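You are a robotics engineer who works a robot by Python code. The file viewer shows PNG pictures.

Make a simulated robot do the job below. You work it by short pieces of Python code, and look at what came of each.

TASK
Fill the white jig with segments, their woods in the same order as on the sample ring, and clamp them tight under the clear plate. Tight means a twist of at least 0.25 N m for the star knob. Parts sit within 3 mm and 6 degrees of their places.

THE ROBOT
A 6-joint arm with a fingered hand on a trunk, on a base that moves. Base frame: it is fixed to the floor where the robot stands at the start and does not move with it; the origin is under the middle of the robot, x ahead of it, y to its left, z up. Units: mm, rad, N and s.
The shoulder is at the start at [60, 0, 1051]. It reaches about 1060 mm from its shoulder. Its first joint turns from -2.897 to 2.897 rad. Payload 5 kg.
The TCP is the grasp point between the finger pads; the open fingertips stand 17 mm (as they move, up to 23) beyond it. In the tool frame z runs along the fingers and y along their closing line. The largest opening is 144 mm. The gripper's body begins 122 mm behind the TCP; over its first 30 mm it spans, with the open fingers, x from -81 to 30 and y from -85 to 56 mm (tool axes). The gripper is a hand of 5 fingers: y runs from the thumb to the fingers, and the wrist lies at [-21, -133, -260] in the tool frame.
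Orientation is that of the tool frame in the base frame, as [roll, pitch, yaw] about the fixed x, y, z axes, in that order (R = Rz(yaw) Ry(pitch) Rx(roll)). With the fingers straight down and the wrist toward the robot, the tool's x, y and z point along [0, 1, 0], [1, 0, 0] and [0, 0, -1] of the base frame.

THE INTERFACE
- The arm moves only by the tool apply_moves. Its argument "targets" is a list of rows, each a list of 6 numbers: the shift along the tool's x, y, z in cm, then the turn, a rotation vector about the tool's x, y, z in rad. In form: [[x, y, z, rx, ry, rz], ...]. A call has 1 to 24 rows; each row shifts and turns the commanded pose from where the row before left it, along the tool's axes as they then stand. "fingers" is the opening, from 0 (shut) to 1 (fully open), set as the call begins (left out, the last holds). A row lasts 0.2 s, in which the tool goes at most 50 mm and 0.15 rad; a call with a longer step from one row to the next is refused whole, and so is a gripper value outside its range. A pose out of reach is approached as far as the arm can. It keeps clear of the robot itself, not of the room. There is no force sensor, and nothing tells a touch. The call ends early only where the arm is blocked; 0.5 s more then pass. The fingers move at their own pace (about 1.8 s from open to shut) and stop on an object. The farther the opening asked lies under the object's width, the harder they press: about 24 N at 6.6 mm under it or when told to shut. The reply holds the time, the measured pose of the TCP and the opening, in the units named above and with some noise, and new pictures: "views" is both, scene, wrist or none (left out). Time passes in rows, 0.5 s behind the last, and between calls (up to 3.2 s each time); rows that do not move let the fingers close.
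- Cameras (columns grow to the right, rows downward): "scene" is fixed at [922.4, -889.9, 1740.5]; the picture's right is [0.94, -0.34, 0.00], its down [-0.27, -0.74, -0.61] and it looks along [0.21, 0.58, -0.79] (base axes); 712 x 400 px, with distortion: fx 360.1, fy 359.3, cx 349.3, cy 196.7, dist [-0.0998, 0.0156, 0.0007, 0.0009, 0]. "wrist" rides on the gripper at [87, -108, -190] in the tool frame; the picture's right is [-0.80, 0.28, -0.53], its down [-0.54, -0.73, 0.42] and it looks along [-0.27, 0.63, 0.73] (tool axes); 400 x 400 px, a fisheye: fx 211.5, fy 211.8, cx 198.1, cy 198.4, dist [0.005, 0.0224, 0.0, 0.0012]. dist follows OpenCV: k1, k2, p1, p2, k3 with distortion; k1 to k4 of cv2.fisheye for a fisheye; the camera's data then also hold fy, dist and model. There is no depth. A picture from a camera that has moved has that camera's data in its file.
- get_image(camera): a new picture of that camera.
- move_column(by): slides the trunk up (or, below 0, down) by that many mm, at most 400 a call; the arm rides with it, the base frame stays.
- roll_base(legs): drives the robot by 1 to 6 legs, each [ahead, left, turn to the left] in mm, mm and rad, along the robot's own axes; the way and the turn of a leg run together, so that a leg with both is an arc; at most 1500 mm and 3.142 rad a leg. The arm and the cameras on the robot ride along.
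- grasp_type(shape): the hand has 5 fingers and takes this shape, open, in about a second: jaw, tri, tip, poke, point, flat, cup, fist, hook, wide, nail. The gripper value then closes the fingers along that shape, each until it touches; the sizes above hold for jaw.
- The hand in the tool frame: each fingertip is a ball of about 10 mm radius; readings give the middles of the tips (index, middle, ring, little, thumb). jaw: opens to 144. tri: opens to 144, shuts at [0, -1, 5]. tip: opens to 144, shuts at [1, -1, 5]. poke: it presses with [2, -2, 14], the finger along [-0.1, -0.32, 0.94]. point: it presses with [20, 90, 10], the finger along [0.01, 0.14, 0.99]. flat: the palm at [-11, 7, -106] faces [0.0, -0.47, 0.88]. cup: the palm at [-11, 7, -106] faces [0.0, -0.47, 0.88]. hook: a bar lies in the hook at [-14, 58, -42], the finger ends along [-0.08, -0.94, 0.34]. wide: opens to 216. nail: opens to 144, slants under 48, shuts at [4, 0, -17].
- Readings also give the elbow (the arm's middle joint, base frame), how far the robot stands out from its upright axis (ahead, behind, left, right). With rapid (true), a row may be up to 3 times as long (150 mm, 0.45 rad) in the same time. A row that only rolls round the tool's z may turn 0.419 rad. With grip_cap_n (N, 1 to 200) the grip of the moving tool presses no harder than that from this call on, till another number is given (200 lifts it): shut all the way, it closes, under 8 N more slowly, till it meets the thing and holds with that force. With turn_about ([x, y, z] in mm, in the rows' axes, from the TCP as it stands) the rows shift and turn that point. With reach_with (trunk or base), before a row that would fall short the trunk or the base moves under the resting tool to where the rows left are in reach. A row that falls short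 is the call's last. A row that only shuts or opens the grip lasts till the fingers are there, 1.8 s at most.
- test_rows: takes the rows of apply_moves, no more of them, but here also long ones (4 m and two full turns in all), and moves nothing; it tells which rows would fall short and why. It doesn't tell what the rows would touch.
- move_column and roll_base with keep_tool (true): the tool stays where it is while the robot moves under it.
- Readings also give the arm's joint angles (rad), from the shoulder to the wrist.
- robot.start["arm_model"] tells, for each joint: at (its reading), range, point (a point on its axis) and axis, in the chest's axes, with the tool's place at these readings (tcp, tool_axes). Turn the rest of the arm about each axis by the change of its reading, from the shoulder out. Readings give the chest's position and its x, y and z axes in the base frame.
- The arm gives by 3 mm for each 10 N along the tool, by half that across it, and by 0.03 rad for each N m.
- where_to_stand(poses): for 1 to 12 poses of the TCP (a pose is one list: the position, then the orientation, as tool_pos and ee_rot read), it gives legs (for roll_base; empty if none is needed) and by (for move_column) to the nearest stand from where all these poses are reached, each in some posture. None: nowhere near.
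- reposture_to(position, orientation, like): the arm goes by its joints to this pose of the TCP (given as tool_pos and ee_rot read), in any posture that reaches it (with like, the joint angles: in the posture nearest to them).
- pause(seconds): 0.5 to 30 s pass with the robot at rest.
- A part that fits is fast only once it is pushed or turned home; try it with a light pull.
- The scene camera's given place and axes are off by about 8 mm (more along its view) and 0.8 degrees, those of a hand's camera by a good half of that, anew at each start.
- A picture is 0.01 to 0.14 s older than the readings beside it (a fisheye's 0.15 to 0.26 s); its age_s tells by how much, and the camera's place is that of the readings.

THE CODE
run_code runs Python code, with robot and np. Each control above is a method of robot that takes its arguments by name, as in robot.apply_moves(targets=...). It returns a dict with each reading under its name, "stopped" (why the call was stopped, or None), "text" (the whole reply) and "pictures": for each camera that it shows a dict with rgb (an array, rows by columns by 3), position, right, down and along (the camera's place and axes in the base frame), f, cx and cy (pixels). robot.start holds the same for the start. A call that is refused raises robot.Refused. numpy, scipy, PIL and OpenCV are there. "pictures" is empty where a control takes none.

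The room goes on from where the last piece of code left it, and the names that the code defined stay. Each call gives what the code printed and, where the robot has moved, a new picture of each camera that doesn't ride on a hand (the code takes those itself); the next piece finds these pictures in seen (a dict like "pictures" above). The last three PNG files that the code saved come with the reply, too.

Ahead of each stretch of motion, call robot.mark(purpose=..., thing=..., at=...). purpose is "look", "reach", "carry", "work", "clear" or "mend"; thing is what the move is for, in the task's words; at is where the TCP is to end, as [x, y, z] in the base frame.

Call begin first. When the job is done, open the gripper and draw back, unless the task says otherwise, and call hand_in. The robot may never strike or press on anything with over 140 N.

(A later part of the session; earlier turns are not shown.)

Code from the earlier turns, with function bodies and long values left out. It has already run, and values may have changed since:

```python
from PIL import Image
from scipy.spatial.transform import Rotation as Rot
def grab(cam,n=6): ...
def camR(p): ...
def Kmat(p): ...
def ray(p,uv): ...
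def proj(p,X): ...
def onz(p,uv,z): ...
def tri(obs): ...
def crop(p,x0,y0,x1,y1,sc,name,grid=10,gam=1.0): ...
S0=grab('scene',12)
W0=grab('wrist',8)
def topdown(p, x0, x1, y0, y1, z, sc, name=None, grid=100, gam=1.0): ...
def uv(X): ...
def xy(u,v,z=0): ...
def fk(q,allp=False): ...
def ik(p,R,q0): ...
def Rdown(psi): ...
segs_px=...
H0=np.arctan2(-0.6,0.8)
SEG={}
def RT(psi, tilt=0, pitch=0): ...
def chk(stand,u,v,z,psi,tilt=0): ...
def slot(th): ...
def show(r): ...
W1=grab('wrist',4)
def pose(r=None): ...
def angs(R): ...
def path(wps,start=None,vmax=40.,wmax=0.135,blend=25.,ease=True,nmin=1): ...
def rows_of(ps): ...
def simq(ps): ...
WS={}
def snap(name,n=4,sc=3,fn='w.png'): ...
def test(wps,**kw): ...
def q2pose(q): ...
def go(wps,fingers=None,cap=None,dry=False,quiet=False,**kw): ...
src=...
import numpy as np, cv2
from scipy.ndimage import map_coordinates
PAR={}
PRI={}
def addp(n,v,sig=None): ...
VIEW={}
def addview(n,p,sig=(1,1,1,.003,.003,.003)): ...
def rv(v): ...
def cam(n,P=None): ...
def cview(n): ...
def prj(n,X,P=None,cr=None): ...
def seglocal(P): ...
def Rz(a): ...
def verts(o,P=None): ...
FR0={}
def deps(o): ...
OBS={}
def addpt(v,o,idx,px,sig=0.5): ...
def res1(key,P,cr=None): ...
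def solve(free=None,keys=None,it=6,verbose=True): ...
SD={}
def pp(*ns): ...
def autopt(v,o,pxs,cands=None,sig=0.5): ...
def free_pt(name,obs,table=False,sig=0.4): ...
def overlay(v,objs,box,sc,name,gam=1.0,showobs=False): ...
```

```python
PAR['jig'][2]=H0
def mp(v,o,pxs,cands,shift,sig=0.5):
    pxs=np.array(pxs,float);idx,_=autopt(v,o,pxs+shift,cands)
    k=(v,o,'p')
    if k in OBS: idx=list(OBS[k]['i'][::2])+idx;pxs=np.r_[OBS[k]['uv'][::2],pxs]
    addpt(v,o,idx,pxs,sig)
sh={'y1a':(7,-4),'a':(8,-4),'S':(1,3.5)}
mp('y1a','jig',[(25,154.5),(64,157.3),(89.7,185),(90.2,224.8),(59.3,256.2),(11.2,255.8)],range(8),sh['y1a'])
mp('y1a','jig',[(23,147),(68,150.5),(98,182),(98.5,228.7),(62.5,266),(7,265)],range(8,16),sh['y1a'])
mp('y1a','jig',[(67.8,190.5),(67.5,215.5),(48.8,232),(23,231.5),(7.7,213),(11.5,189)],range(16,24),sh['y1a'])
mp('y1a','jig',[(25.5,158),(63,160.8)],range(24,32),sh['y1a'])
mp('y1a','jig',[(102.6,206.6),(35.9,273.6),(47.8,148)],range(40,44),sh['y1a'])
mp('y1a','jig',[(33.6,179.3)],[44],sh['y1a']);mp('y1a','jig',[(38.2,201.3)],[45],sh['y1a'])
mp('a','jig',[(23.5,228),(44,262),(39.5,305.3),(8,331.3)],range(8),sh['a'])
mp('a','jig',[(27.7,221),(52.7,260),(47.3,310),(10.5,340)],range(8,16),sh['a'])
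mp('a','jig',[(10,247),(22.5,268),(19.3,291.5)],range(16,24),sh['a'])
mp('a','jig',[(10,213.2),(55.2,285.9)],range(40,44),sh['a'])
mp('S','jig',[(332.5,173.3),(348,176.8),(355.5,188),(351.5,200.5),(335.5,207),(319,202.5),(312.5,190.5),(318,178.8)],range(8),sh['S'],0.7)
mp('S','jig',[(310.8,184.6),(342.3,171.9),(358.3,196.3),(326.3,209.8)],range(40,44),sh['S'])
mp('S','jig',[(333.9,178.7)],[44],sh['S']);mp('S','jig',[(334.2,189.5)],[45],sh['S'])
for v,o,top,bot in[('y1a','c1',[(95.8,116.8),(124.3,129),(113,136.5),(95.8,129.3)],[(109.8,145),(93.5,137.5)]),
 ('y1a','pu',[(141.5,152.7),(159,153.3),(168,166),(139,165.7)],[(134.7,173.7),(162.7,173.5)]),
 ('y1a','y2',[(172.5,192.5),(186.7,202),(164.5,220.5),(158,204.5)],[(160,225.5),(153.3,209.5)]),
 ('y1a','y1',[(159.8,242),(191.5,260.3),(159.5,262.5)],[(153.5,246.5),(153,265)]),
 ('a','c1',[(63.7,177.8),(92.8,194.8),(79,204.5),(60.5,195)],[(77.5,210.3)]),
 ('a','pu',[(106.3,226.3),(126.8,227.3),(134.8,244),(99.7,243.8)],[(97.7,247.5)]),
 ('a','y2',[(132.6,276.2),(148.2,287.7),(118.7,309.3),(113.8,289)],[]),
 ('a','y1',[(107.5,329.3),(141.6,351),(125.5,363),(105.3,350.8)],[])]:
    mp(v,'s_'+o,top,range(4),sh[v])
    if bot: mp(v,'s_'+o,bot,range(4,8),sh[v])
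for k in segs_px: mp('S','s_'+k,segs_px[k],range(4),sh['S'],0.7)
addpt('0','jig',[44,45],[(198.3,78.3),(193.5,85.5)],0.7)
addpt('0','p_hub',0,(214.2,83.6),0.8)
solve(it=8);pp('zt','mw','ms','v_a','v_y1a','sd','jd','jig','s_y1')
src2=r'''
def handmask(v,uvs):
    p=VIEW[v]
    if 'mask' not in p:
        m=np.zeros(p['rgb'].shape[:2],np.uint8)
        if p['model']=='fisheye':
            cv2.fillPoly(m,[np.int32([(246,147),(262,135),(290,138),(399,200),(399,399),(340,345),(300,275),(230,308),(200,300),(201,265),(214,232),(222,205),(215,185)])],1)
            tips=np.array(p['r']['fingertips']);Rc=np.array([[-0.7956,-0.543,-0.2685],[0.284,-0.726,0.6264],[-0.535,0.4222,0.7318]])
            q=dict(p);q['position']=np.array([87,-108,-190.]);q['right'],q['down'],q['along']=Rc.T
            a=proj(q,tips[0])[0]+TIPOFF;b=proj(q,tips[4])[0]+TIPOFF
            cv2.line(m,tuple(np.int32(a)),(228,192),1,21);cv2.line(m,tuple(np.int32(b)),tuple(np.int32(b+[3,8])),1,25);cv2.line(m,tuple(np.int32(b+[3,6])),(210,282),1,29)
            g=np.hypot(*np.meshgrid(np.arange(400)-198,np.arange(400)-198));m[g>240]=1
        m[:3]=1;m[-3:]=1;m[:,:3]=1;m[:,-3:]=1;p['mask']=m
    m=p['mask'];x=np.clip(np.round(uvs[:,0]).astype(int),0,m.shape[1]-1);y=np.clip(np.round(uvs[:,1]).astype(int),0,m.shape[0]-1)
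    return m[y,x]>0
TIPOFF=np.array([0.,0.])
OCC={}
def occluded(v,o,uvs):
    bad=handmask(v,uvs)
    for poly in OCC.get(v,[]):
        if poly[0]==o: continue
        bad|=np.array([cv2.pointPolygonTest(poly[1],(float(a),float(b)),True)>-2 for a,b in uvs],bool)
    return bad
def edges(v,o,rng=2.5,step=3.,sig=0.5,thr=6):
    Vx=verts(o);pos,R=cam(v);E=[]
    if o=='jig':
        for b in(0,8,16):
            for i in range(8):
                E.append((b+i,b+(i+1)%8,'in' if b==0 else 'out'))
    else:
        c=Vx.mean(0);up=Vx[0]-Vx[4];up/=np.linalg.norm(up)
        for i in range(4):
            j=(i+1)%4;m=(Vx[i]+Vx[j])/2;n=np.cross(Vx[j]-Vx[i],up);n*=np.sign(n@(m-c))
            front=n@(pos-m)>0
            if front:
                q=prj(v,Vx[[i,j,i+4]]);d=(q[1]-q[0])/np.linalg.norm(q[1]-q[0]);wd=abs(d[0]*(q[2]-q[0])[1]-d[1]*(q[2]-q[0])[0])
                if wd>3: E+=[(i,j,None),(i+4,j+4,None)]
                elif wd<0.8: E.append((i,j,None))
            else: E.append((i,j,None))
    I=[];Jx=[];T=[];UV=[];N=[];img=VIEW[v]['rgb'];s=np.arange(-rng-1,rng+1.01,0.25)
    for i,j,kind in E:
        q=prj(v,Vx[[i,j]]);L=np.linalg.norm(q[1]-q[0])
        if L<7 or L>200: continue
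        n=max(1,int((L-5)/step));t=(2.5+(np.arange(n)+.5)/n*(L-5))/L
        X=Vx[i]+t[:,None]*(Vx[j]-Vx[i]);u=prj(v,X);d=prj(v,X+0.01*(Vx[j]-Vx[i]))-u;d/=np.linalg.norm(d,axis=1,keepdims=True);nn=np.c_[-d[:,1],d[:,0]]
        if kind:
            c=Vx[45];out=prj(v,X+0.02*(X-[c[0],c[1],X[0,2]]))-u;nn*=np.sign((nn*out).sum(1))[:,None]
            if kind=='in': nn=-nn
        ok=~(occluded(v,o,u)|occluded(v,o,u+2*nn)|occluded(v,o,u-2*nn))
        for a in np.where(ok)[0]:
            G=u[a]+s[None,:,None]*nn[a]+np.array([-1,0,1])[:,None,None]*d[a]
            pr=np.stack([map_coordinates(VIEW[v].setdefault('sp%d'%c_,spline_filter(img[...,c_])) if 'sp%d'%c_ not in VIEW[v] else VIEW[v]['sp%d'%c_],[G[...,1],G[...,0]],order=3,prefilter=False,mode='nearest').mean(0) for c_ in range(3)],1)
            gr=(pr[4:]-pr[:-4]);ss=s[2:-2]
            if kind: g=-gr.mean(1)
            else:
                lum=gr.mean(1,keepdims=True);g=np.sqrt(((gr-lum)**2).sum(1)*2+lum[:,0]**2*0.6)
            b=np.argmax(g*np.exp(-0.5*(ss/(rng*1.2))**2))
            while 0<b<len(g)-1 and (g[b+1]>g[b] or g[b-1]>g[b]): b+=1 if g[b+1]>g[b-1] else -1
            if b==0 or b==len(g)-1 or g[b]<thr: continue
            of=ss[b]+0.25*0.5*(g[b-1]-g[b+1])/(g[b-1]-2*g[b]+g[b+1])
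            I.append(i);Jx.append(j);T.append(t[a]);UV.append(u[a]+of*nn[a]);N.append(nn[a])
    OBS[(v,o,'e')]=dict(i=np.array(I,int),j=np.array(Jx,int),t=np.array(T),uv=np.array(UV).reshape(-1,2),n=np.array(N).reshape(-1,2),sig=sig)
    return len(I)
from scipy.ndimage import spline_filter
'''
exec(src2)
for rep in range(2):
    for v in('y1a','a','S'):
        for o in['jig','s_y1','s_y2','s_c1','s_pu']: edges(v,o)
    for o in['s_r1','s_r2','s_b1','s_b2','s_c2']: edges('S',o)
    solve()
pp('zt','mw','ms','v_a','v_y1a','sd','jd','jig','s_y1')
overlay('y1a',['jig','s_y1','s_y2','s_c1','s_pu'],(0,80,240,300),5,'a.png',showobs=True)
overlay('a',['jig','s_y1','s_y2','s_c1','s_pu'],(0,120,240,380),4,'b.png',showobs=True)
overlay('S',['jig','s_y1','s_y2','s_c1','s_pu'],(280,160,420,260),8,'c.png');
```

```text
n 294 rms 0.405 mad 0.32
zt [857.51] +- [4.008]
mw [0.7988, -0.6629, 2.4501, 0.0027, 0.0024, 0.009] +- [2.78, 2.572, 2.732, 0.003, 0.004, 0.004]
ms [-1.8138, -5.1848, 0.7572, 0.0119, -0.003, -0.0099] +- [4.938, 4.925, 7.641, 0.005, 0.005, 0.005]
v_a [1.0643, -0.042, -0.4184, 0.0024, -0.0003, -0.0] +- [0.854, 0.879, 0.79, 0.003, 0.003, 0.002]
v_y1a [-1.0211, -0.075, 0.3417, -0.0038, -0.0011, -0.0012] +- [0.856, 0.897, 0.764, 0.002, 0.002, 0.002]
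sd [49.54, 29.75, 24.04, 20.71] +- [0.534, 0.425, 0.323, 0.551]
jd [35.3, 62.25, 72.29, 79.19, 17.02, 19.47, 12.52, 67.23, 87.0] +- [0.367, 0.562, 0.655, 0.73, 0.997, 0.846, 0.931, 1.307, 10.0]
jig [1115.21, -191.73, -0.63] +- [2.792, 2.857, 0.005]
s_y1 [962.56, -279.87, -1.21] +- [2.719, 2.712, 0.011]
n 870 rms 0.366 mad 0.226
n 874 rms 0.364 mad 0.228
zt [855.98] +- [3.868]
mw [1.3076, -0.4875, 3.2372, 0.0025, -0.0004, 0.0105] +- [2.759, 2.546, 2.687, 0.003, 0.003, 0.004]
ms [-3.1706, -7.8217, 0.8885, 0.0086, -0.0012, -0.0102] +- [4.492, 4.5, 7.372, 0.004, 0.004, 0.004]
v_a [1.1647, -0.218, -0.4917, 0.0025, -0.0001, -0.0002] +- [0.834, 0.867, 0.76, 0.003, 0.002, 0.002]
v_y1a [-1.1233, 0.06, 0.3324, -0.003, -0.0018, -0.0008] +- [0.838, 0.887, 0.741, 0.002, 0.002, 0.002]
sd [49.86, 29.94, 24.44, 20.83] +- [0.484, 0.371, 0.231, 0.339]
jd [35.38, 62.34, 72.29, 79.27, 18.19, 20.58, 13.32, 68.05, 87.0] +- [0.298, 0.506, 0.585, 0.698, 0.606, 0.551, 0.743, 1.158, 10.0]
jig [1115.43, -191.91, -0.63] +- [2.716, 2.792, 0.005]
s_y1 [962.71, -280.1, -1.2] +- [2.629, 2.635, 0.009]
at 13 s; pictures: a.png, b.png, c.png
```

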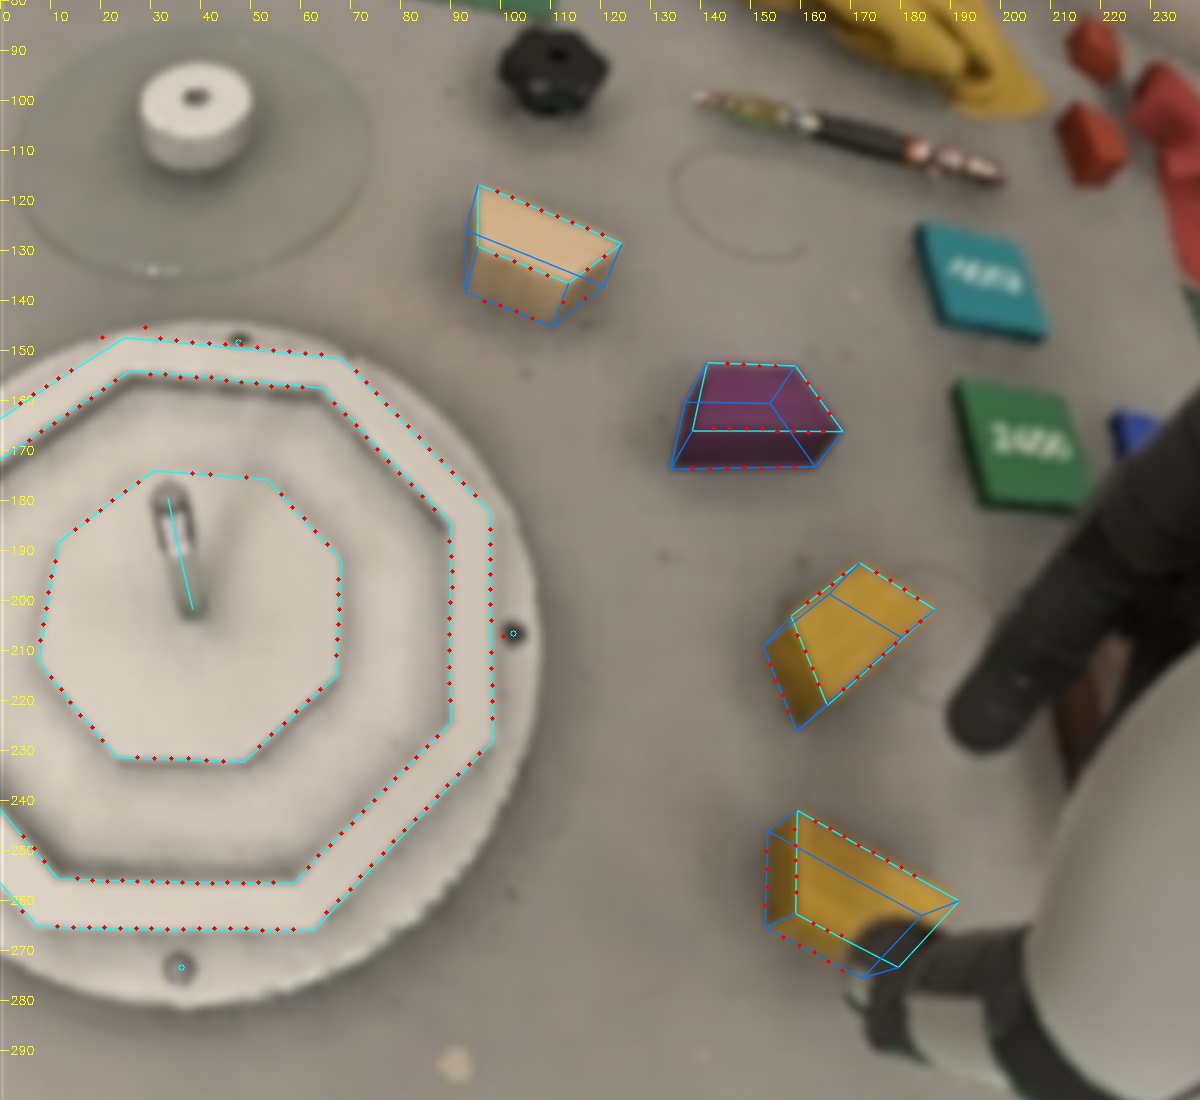

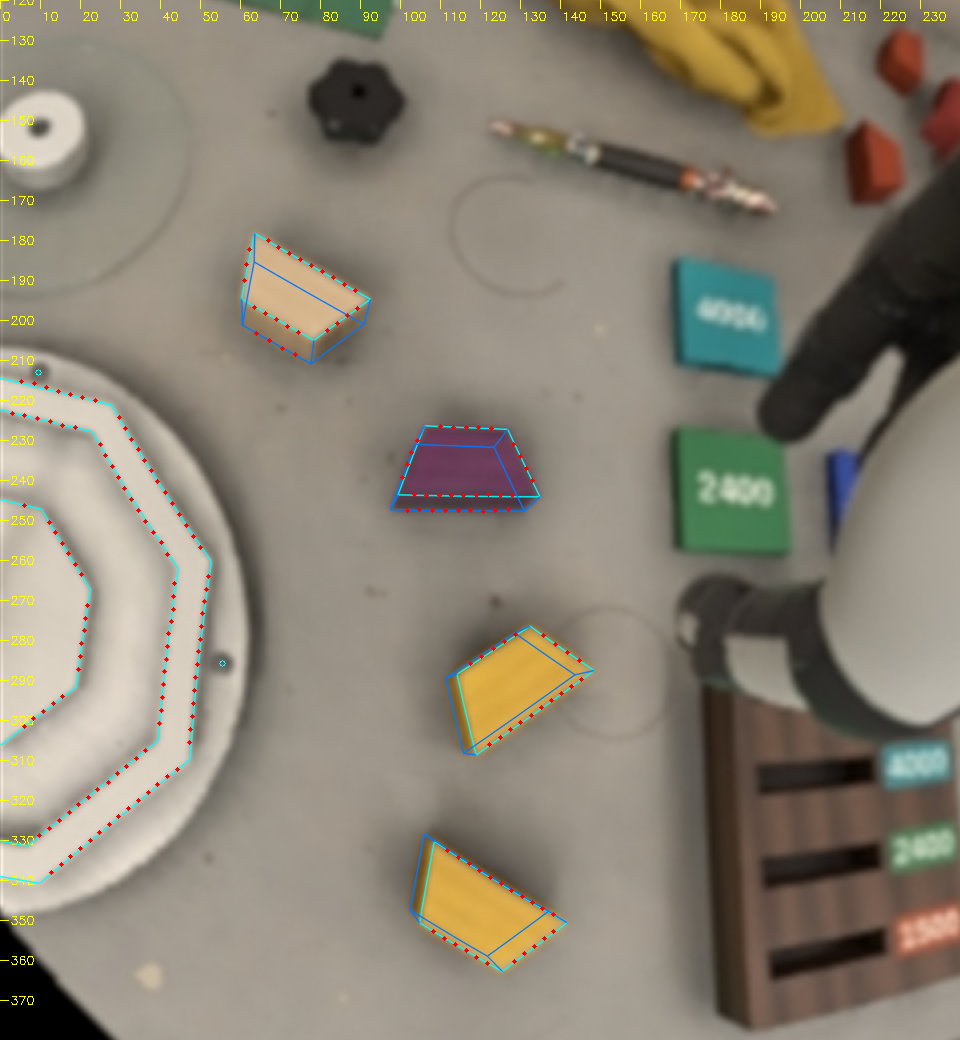

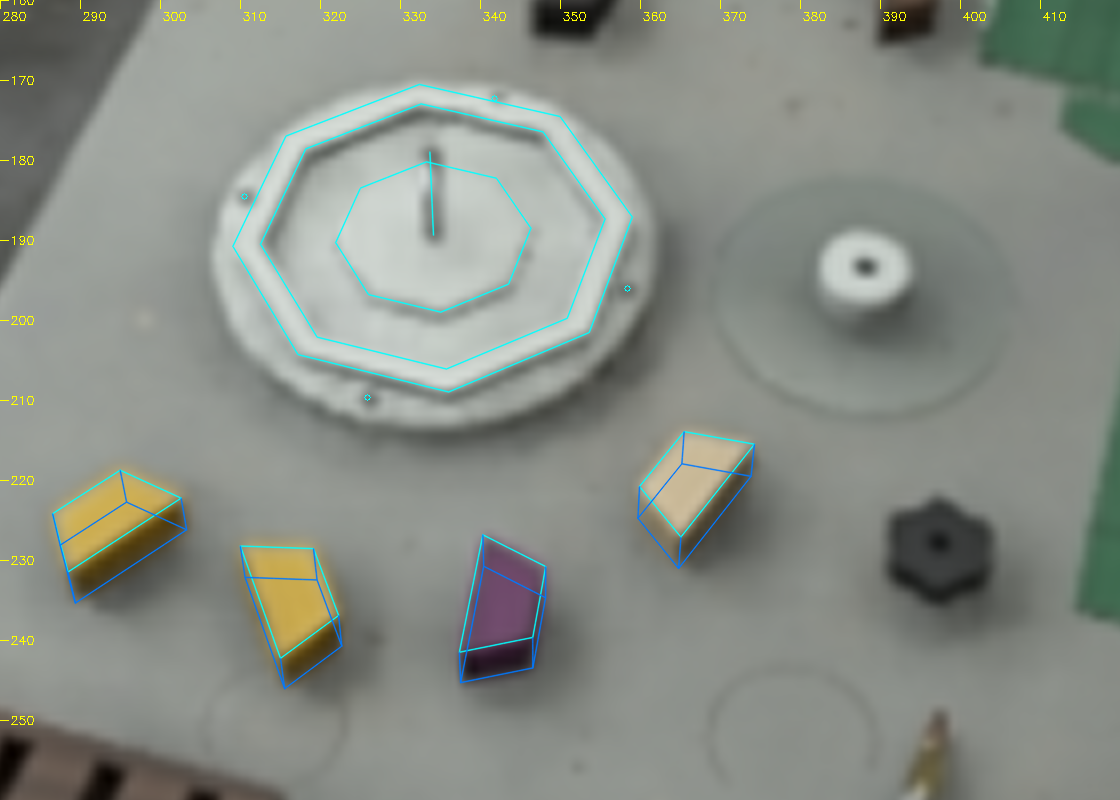

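```python
RC0=np.mean([WS[k]['R'].T@camR(WS[k]) for k in WS],0);u_,_,vt_=np.linalg.svd(RC0);RC0=u_@vt_;print(RC0.round(4))
def toolview(p):
    q=dict(p);m=PAR['mw'];q['position']=np.array([87,-108,-190.])+RC0@m[:3];q['right'],q['down'],q['along']=(RC0@rv(m[3:])).T;return q
def drawtips(p,box,sc,name,gam=0.6):
    o=crop(p,*box,sc,None,10,gam);q=toolview(p)
    for t in np.array(p['r']['fingertips'])[[0,4]]:
        c=proj(q,t)[0];rr=10/np.linalg.norm(t-q['position'])*211.5
        cv2.circle(o,tuple(np.int32((c-box[:2])*sc)),int(rr*sc),(0,255,0),1,cv2.LINE_AA);print(t,c.round(1),rr.round(1))
    Image.fromarray(o).save(name)
drawtips(WS['a'],(155,160,265,310),8,'a.png')
drawtips(WS['1'],(140,160,260,340),7,'b.png')
crop(W1,0,30,170,170,7,'c.png');
```

```text
[[-0.7957 -0.5429 -0.2684]
 [ 0.284  -0.7259  0.6264]
 [-0.5349  0.4222  0.7318]]
[ 0.3 30.9  6.5] [200.1 223.9] 8.4
[  0.4 -33.3   4.8] [184.  272.4] 9.5
[-0.5 75.2  5.1] [210.3 196.8] 7.6
[ -0.7 -83.6   3.3] [169.7 318.5] 10.0
at 13 s; pictures: a.png, b.png, c.png
```

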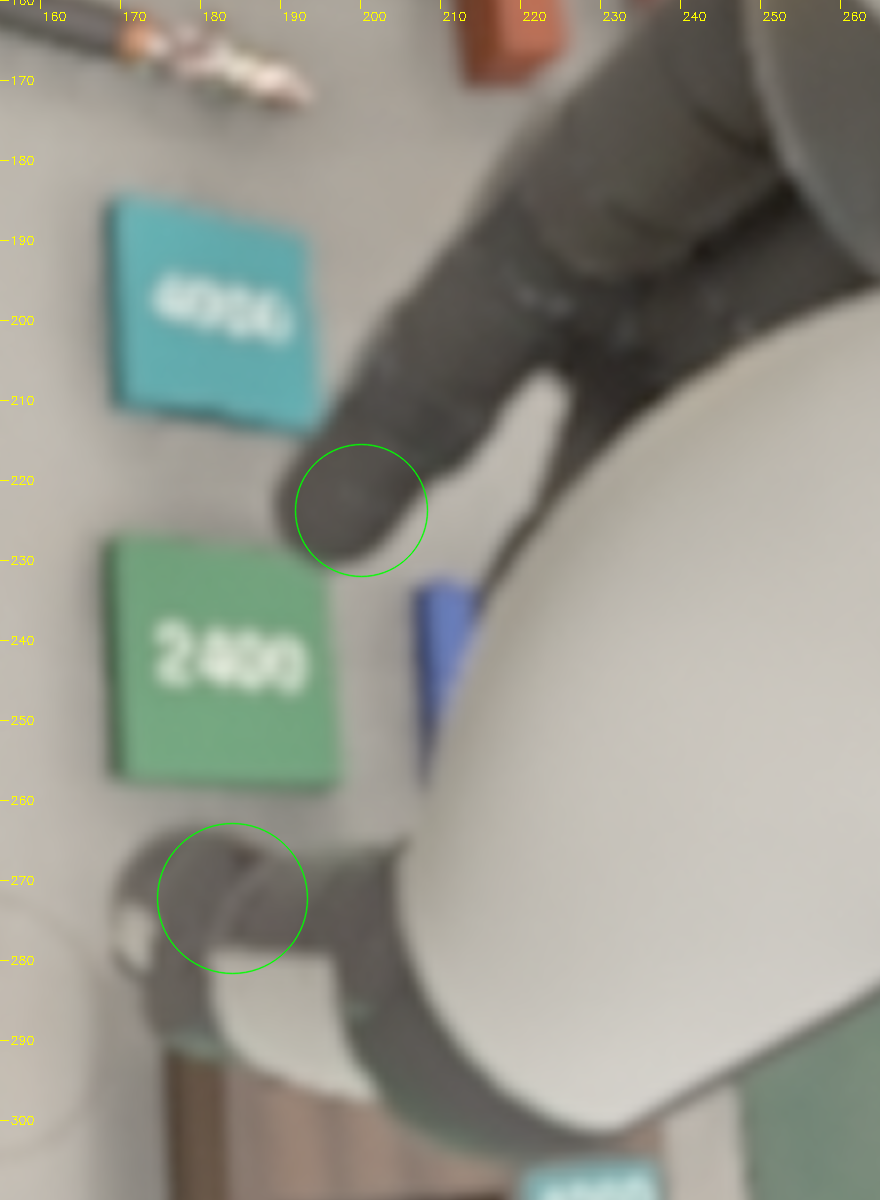

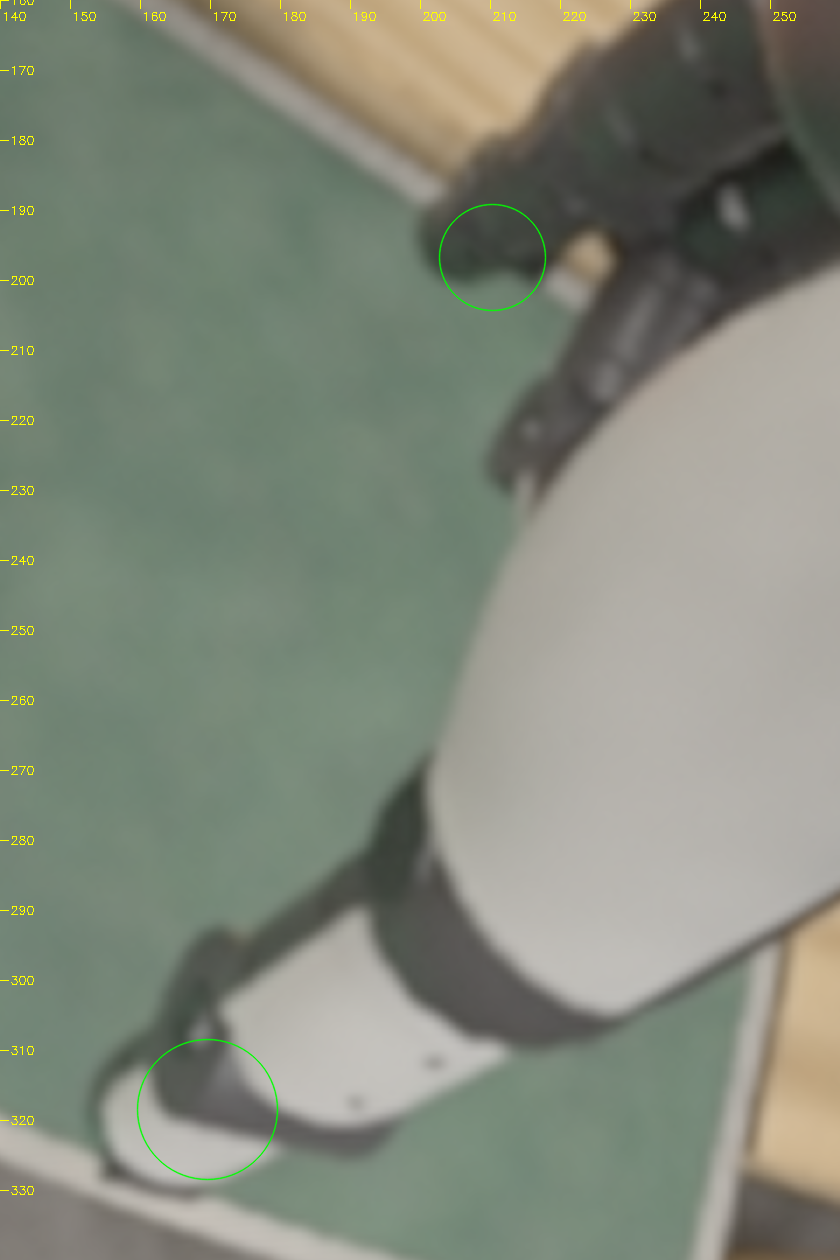

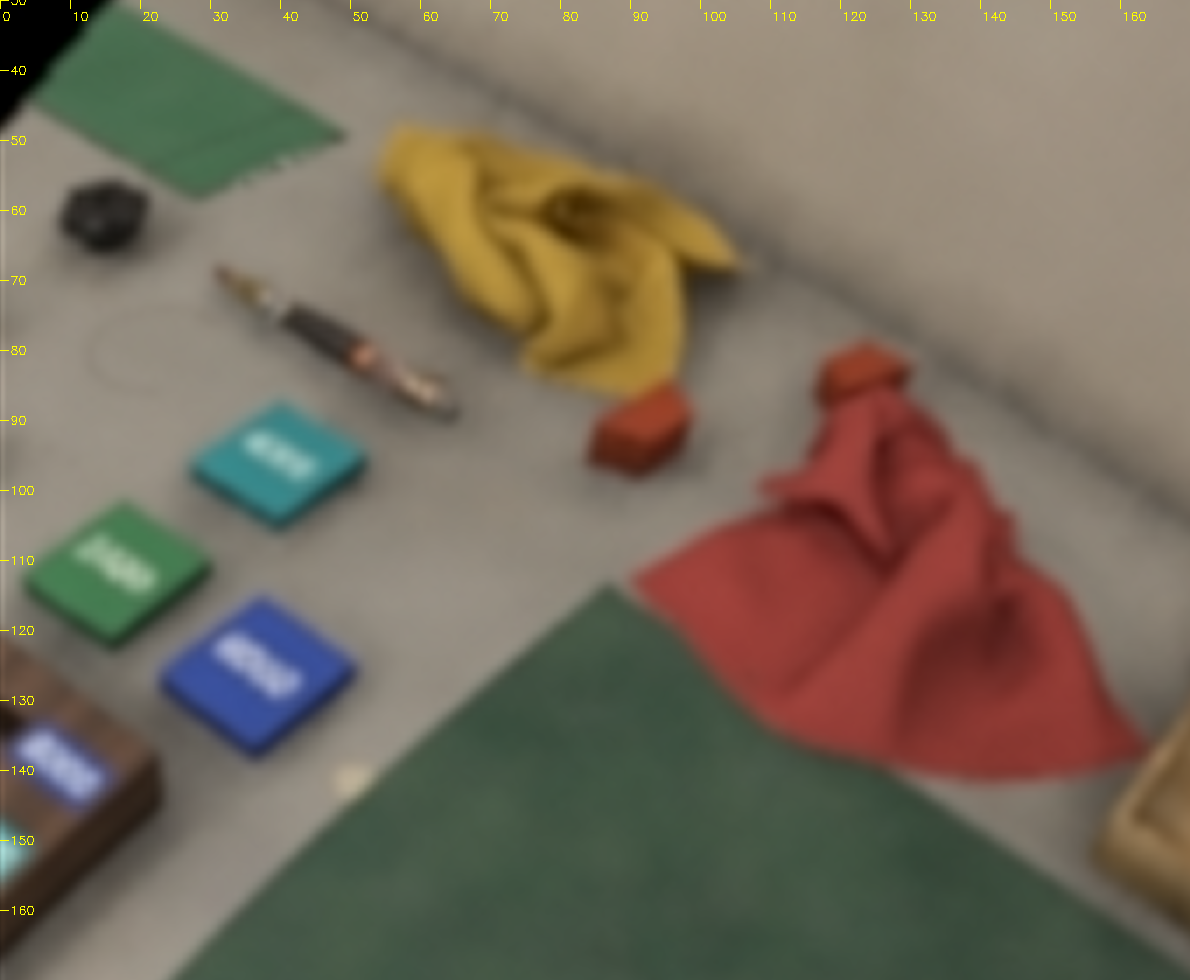

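```python
crop(S0,220,225,460,350,5.5,'a.png');
Tv=dict(WS['a']);Tv['position']=np.array([87,-108,-190.]);Tv['right'],Tv['down'],Tv['along']=RC0.T
addview('T',Tv,1e-4*np.array([1,1,1,.001,.001,.001]))
for n,X,px in[('ti1',(0.3,30.9,6.5),(196.2,223.4)),('tt1',(0.4,-33.3,4.8),(178.3,272.5)),('ti2',(-0.5,75.2,5.1),(206,194)),('tt2',(-0.7,-83.6,3.3),(162.5,319))]:
    addp('p_'+n,X,(0.7,0.7,2));addpt('T','p_'+n,0,px,0.7)
free_pt('teal',{'y1a':(196.9,135.2),'a':(182.8,198.5),'1':(39.9,95.3),'S':(363.6,280.6),'0':(247.5,133.2)})
free_pt('green',{'y1a':(206.1,168.2),'a':(183.8,242.3),'1':(16.6,110.6),'S':(334.4,272.5),'0':(237.5,133.8)})
free_pt('mat',{'y1a':(236.3,136.5),'1':(86.8,112.7),'S':(365.3,336.3)},True,0.7)
free_pt('card1',{'y1a':(111,84),'a':(95,129.8),'1':(28.5,58.6),'S':(414.5,236.3),'0':(236.5,106)},True,0.7)
free_pt('card2',{'y1a':(113.5,61),'a':(107,99),'1':(50,49.5),'S':(447.7,244.3),'0':(247,106.5)},True,0.7)
for rep in range(2):
    for v in('0','1'):
        for o in['s_y1','s_y2','s_c1','s_pu','s_r1']: edges(v,o,rng=3)
    for v in('a','y1a'): edges(v,'s_r1')
    solve()
pp('zt','mw','ms','v_a','v_y1a','v_0','v_1','sd','jd','jig','s_y1')
for k in OBS:
    if k[2]=='p' and k[1][:2] in('p_','t_') and k[1][2:4]!='sp': print(k,(res1(k,PAR)*OBS[k]['sig']).round(1))
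```

```text
n 961 rms 0.363 mad 0.229
n 962 rms 0.373 mad 0.227
zt [861.53] +- [2.146]
mw [6.0464, 0.1808, 5.1902, 0.0026, 0.0022, 0.0083] +- [0.861, 1.062, 1.861, 0.003, 0.002, 0.003]
ms [-4.6312, -10.2998, 10.9988, 0.0052, -0.0034, -0.0113] +- [3.937, 3.917, 3.959, 0.004, 0.004, 0.004]
v_a [0.9612, 0.6802, -0.3804, 0.0032, 0.0001, 0.0001] +- [0.77, 0.765, 0.723, 0.002, 0.002, 0.002]
v_y1a [-0.5557, -0.9197, 0.6045, -0.0043, -0.0035, -0.001] +- [0.788, 0.793, 0.71, 0.002, 0.002, 0.002]
v_0 [-0.2379, 0.0747, -0.1847, 0.0, 0.0013, -0.0004] +- [0.982, 0.964, 0.962, 0.003, 0.002, 0.002]
v_1 [-0.1449, -0.1548, -0.1692, -0.0006, 0.0004, 0.0005] +- [0.961, 0.946, 0.955, 0.003, 0.002, 0.002]
sd [49.15, 29.53, 24.08, 20.43] +- [0.343, 0.308, 0.156, 0.278]
jd [34.82, 61.36, 71.17, 78.03, 17.51, 19.92, 12.79, 66.62, 87.0] +- [0.173, 0.278, 0.32, 0.443, 0.521, 0.465, 0.691, 0.976, 10.0]
jig [1110.47, -196.75, -0.63] +- [1.283, 1.387, 0.004]
s_y1 [960.14, -283.69, -1.2] +- [1.063, 1.253, 0.008]
('y1a', 'p_knob', 'p') [ 0.  -0.1]
('a', 'p_knob', 'p') [0.  0.2]
('S', 'p_knob', 'p') [ 0.2 -0.1]
('y1a', 'p_hub', 'p') [ 0.  -0.1]
('a', 'p_hub', 'p') [0.  0.2]
('S', 'p_hub', 'p') [ 0.2 -0.1]
('0', 'p_hub', 'p') [0.  0.5]
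('T', 'p_ti1', 'p') [-0.2 -0. ]
('T', 'p_tt1', 'p') [ 0.1 -0.1]
('T', 'p_ti2', 'p') [0.2 2. ]
('T', 'p_tt2', 'p') [ 0.4 -0.2]
('y1a', 'p_teal', 'p') [ 0. -0.]
('a', 'p_teal', 'p') [-0.2 -0. ]
('1', 'p_teal', 'p') [0.2 0. ]
('S', 'p_teal', 'p') [-0.3 -0.1]
('0', 'p_teal', 'p') [0.1 0. ]
('y1a', 'p_green', 'p') [-0.2  0.1]
('a', 'p_green', 'p') [ 0.2 -0.3]
('1', 'p_green', 'p') [0.2 0.2]
('S', 'p_green', 'p') [-0.4 -0.4]
('0', 'p_green', 'p') [-0. -0.]
('y1a', 't_mat', 'p') [ 0. -0.]
('1', 't_mat', 'p') [0.1 0.6]
('S', 't_mat', 'p') [ 0.2 -0.2]
('y1a', 't_card1', 'p') [-0.2 -0.1]
('a', 't_card1', 'p') [ 0.4 -0. ]
('1', 't_card1', 'p') [-0.5 -0.2]
('S', 't_card1', 'p') [-0.1  0. ]
('0', 't_card1', 'p') [ 1.  -0.5]
('y1a', 't_card2', 'p') [0.1 0.1]
('a', 't_card2', 'p') [-0.3  0.2]
('1', 't_card2', 'p') [-0.2 -0.4]
('S', 't_card2', 'p') [0.2 0.2]
('0', 't_card2', 'p') [0.4 0.2]
at 13 s; pictures: a.png
```

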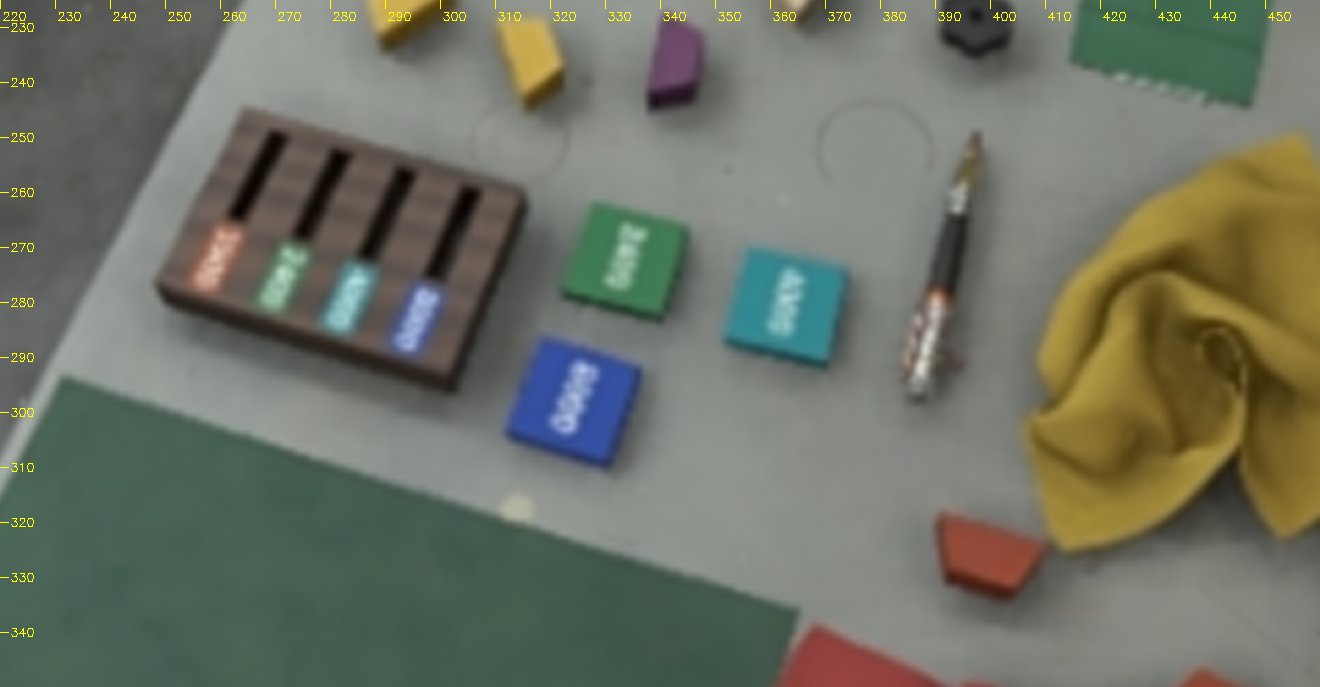

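```python
def sideview(p,name,x=0,gam=0.55,sc=6):
    q=toolview(p);ys=np.arange(-110*sc,90*sc)/sc;zs=np.arange(-130*sc,30*sc)/sc
    Y,Z=np.meshgrid(ys,zs);uvv=proj(q,np.c_[np.full(Y.size,x),Y.ravel(),Z.ravel()]).astype(np.float32)
    a=(255*(np.clip(p['rgb'],0,255)/255)**gam).astype(np.float32)
    o=np.clip(cv2.remap(a,uvv[:,0].reshape(Y.shape),uvv[:,1].reshape(Y.shape),cv2.INTER_CUBIC),0,255).astype(np.uint8).copy()
    for y in range(-100,90,10):
        cv2.putText(o,str(y),((y+110)*sc,12),0,0.4,(255,255,0),1)
        for z in range(-120,30,10): cv2.drawMarker(o,((y+110)*sc,(z+130)*sc),(0,255,255),cv2.MARKER_CROSS,5,1)
    for z in range(-120,30,10): cv2.putText(o,str(z),(2,(z+130)*sc),0,0.4,(255,255,0),1)
    Image.fromarray(o).save(name)
sideview(WS['a'],'a.png');sideview(WS['1'],'b.png')
S2=grab('scene',8);crop(S2,225,130,335,250,10,'c.png',gam=0.8);
```

```text
at 13 s; pictures: a.png, b.png, c.png
```

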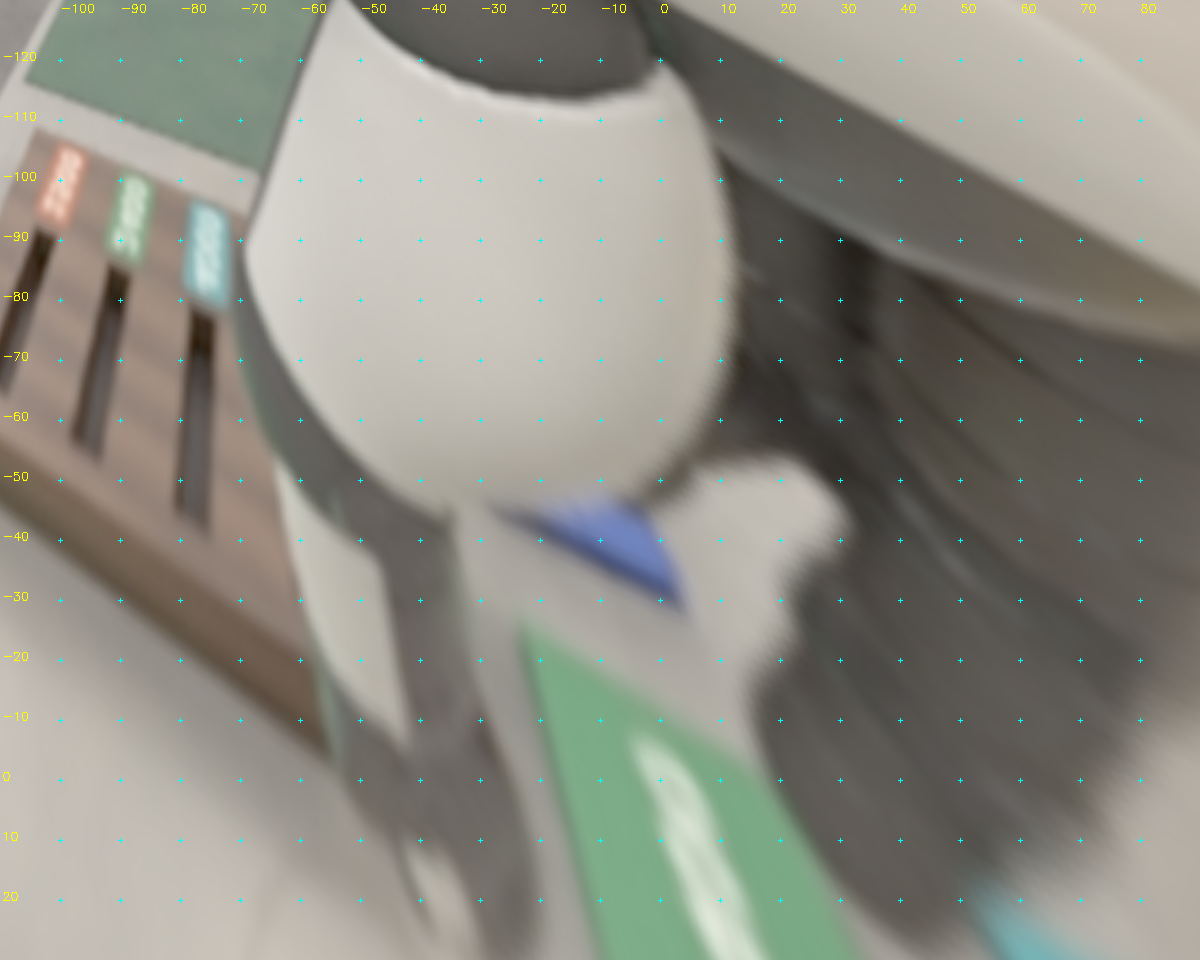

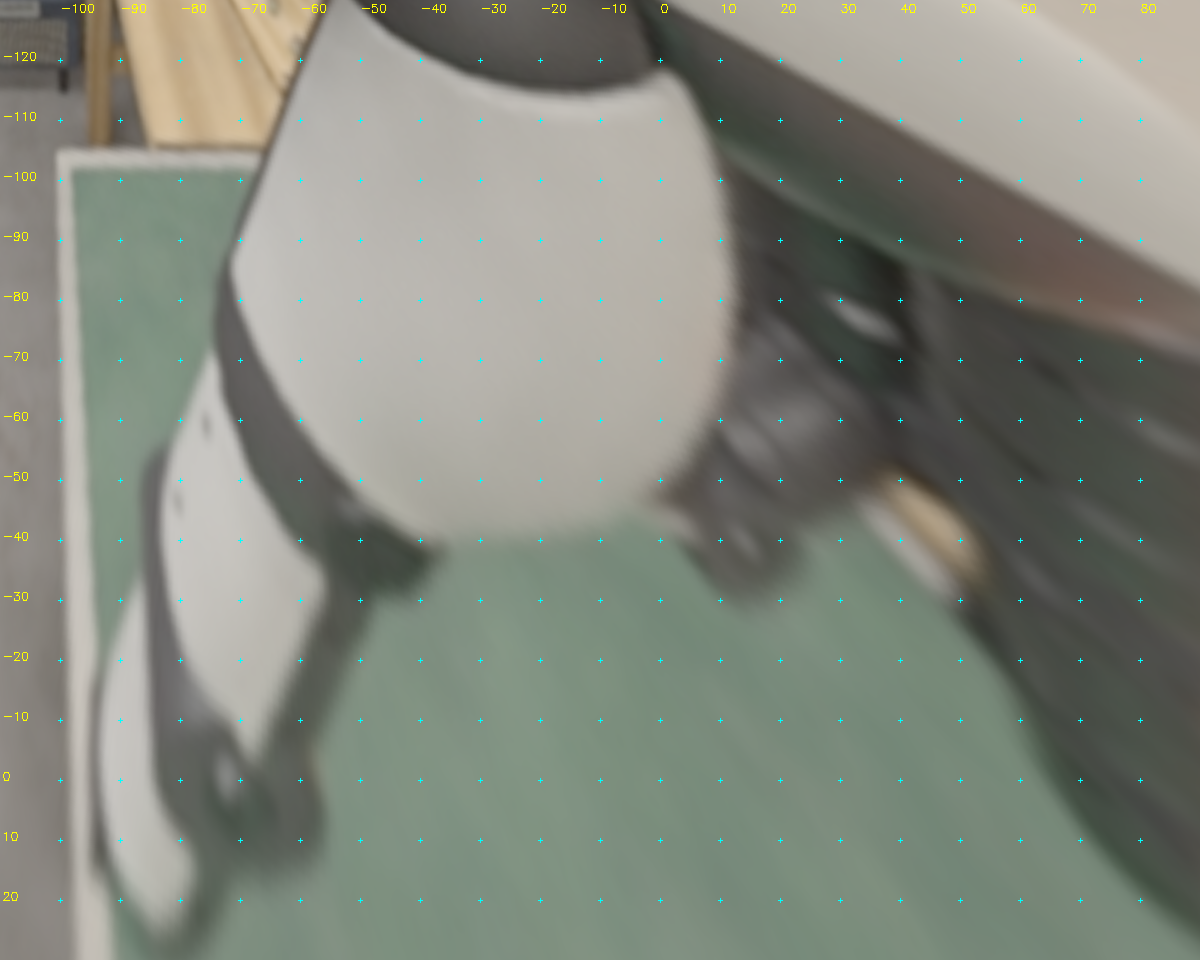

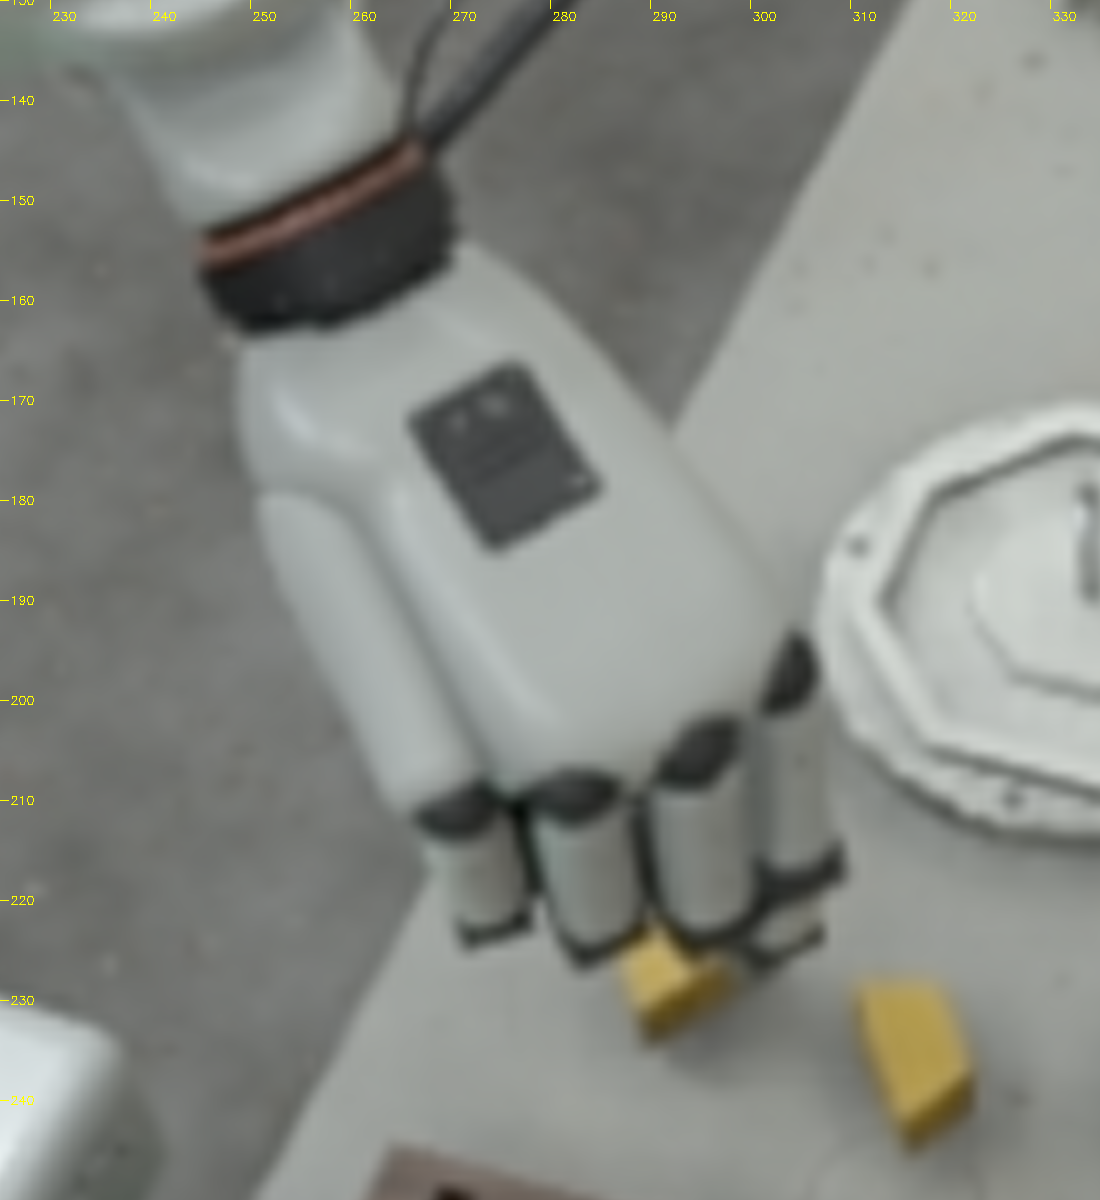

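```python
G=np.array([0.5,-1.0,5.5])
def mount():
    m=PAR['mw'];return np.array([87,-108,-190.])+RC0@m[:3],RC0@rv(m[3:])
def vis(v):
    pos,R=cam(v);t,Rm=mount();Rv=R@Rm.T;return pos-Rv@t,Rv
def toread(v,P,R):
    Pv,Rv=vis(v);p=VIEW[v];return p['P']+(P-Pv),R@Rv.T@p['R']
def wrap(a): return (a+180)%360-180
def grasp_pose(k,typ,tilt,dx=3,h=16.,up=0):
    x,y,ph=PAR['s_'+k];psi=wrap(np.degrees(ph-H0)+(0 if typ=='I' else 180));R=RT(psi,tilt)
    c=np.array([x,y,PAR['zt'][0]+h+up])+dx*RT(psi)[:,0]
    return c-R@G,R
TIPOFF=np.array([-3.,0.])
for v in('a','y1a'):
    Pv,Rv=vis(v);print(v,(Pv-VIEW[v]['P']).round(1),np.degrees(Rot.from_matrix(Rv@VIEW[v]['R'].T).as_rotvec()).round(2))
P,R=grasp_pose('y1','I',25,up=24);print(uv(P),angs(R))
go([toread('y1a',P,R)])
LIVE=['s_'+k for k in('y1','y2','c1','pu','r1','r2','b1','b2','c2')]
def visible(v,o):
    Vx=verts(o);q=prj(v,Vx);pos,R=cam(v)
    d=np.linalg.norm(Vx.mean(0)-pos)
    return ((q>3)&(q<397)).all(1).mean()>0.4 and d<(700 if o=='jig' else 480) and (Vx.mean(0)-pos)@R[:,2]>0
def setocc(v,extra=()):
    OCC[v]=[(o,cv2.convexHull(prj(v,verts(o)).astype(np.float32))) for o in LIVE if o[:2] in('j_','f_') and visible(v,o)]+list(extra)
def register(v,objs=None,full=True):
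    objs=objs or [o for o in ['jig']+LIVE if visible(v,o)]
    for rng in(4,3,2):
        setocc(v)
        ns=[edges(v,o,rng=rng) for o in objs]
        solve(free=['v_'+v],keys=[(v,o,'e') for o in objs],it=3,verbose=False)
    print(dict(zip(objs,ns)))
    if full: solve(it=3)
    Pv,Rv=vis(v);print('vis-read',(Pv-VIEW[v]['P']).round(1),np.degrees(Rot.from_matrix(Rv@VIEW[v]['R'].T).as_rotvec()).round(2))
    return objs
def look(name,full=True,box=(0,100,280,330),sc=4.5,fn='w.png'):
    p=snap(name,fn=None);addview(name,p);objs=register(name,full=full);overlay(name,objs,box,sc,fn,showobs=False);return p
look('y1b');pp('zt','mw','sd','jd','jig','s_y1','v_y1b')
```

```text
a [ 3.1  1.7 -1.2] [ 0.09 -0.03  0.06]
y1a [2.9 0.1 0.2] [-0.05 -0.23 -0.03]
[942. 353. 907.] (np.float64(-31.93), np.float64(25.0), np.float64(-0.0))
rows 5 ikerr 0.0 max dq [0.01 0.1  0.08 0.04 0.11 0.1 ] qend [-0.95  0.06  1.99 -1.24  1.83  0.98] reach ok
t 14.5 stopped None pos [961.3, -280.9, 907.0] [938. 352. 907.] rot [-3.132, 0.438, 0.368] w 42.3
  q [-0.949, 0.052, 0.0, 1.986, -1.237, 1.834, 0.976] base [528.7, -227.6, -0.635] chest [531.4, -228.6, 952.8] tips [0.3, 30.9, 6.5] [0.4, -33.3, 4.8]
  err [-0.9  2.   0.4] [ 0.38  0.04 -0.32] angs [-32.28, 25.1, 0.49]
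{'jig': 245, 's_y1': 0, 's_y2': 24, 's_c1': 27, 's_pu': 27}
n 1285 rms 0.376 mad 0.255
vis-read [ 3.   1.4 -0.9] [ 0.2  -0.12 -0.1 ]
zt [860.08] +- [1.61]
mw [6.2137, 0.231, 6.01, 0.0013, 0.001, 0.0072] +- [0.802, 0.991, 1.597, 0.002, 0.002, 0.002]
sd [49.17, 29.51, 24.06, 20.75] +- [0.324, 0.292, 0.143, 0.211]
jd [34.91, 61.18, 71.34, 78.05, 18.11, 20.37, 13.29, 67.24, 87.0] +- [0.147, 0.245, 0.285, 0.415, 0.383, 0.34, 0.625, 0.939, 10.0]
jig [1110.3, -197.11, -0.63] +- [1.162, 1.215, 0.003]
s_y1 [959.84, -284.23, -1.2] +- [0.97, 1.118, 0.008]
v_y1b [-0.3592, 0.2987, 0.2811, 0.0031, 0.0007, -0.0002] +- [0.758, 0.694, 0.658, 0.002, 0.002, 0.002]
at 14 s; pictures: scene, w.png
```

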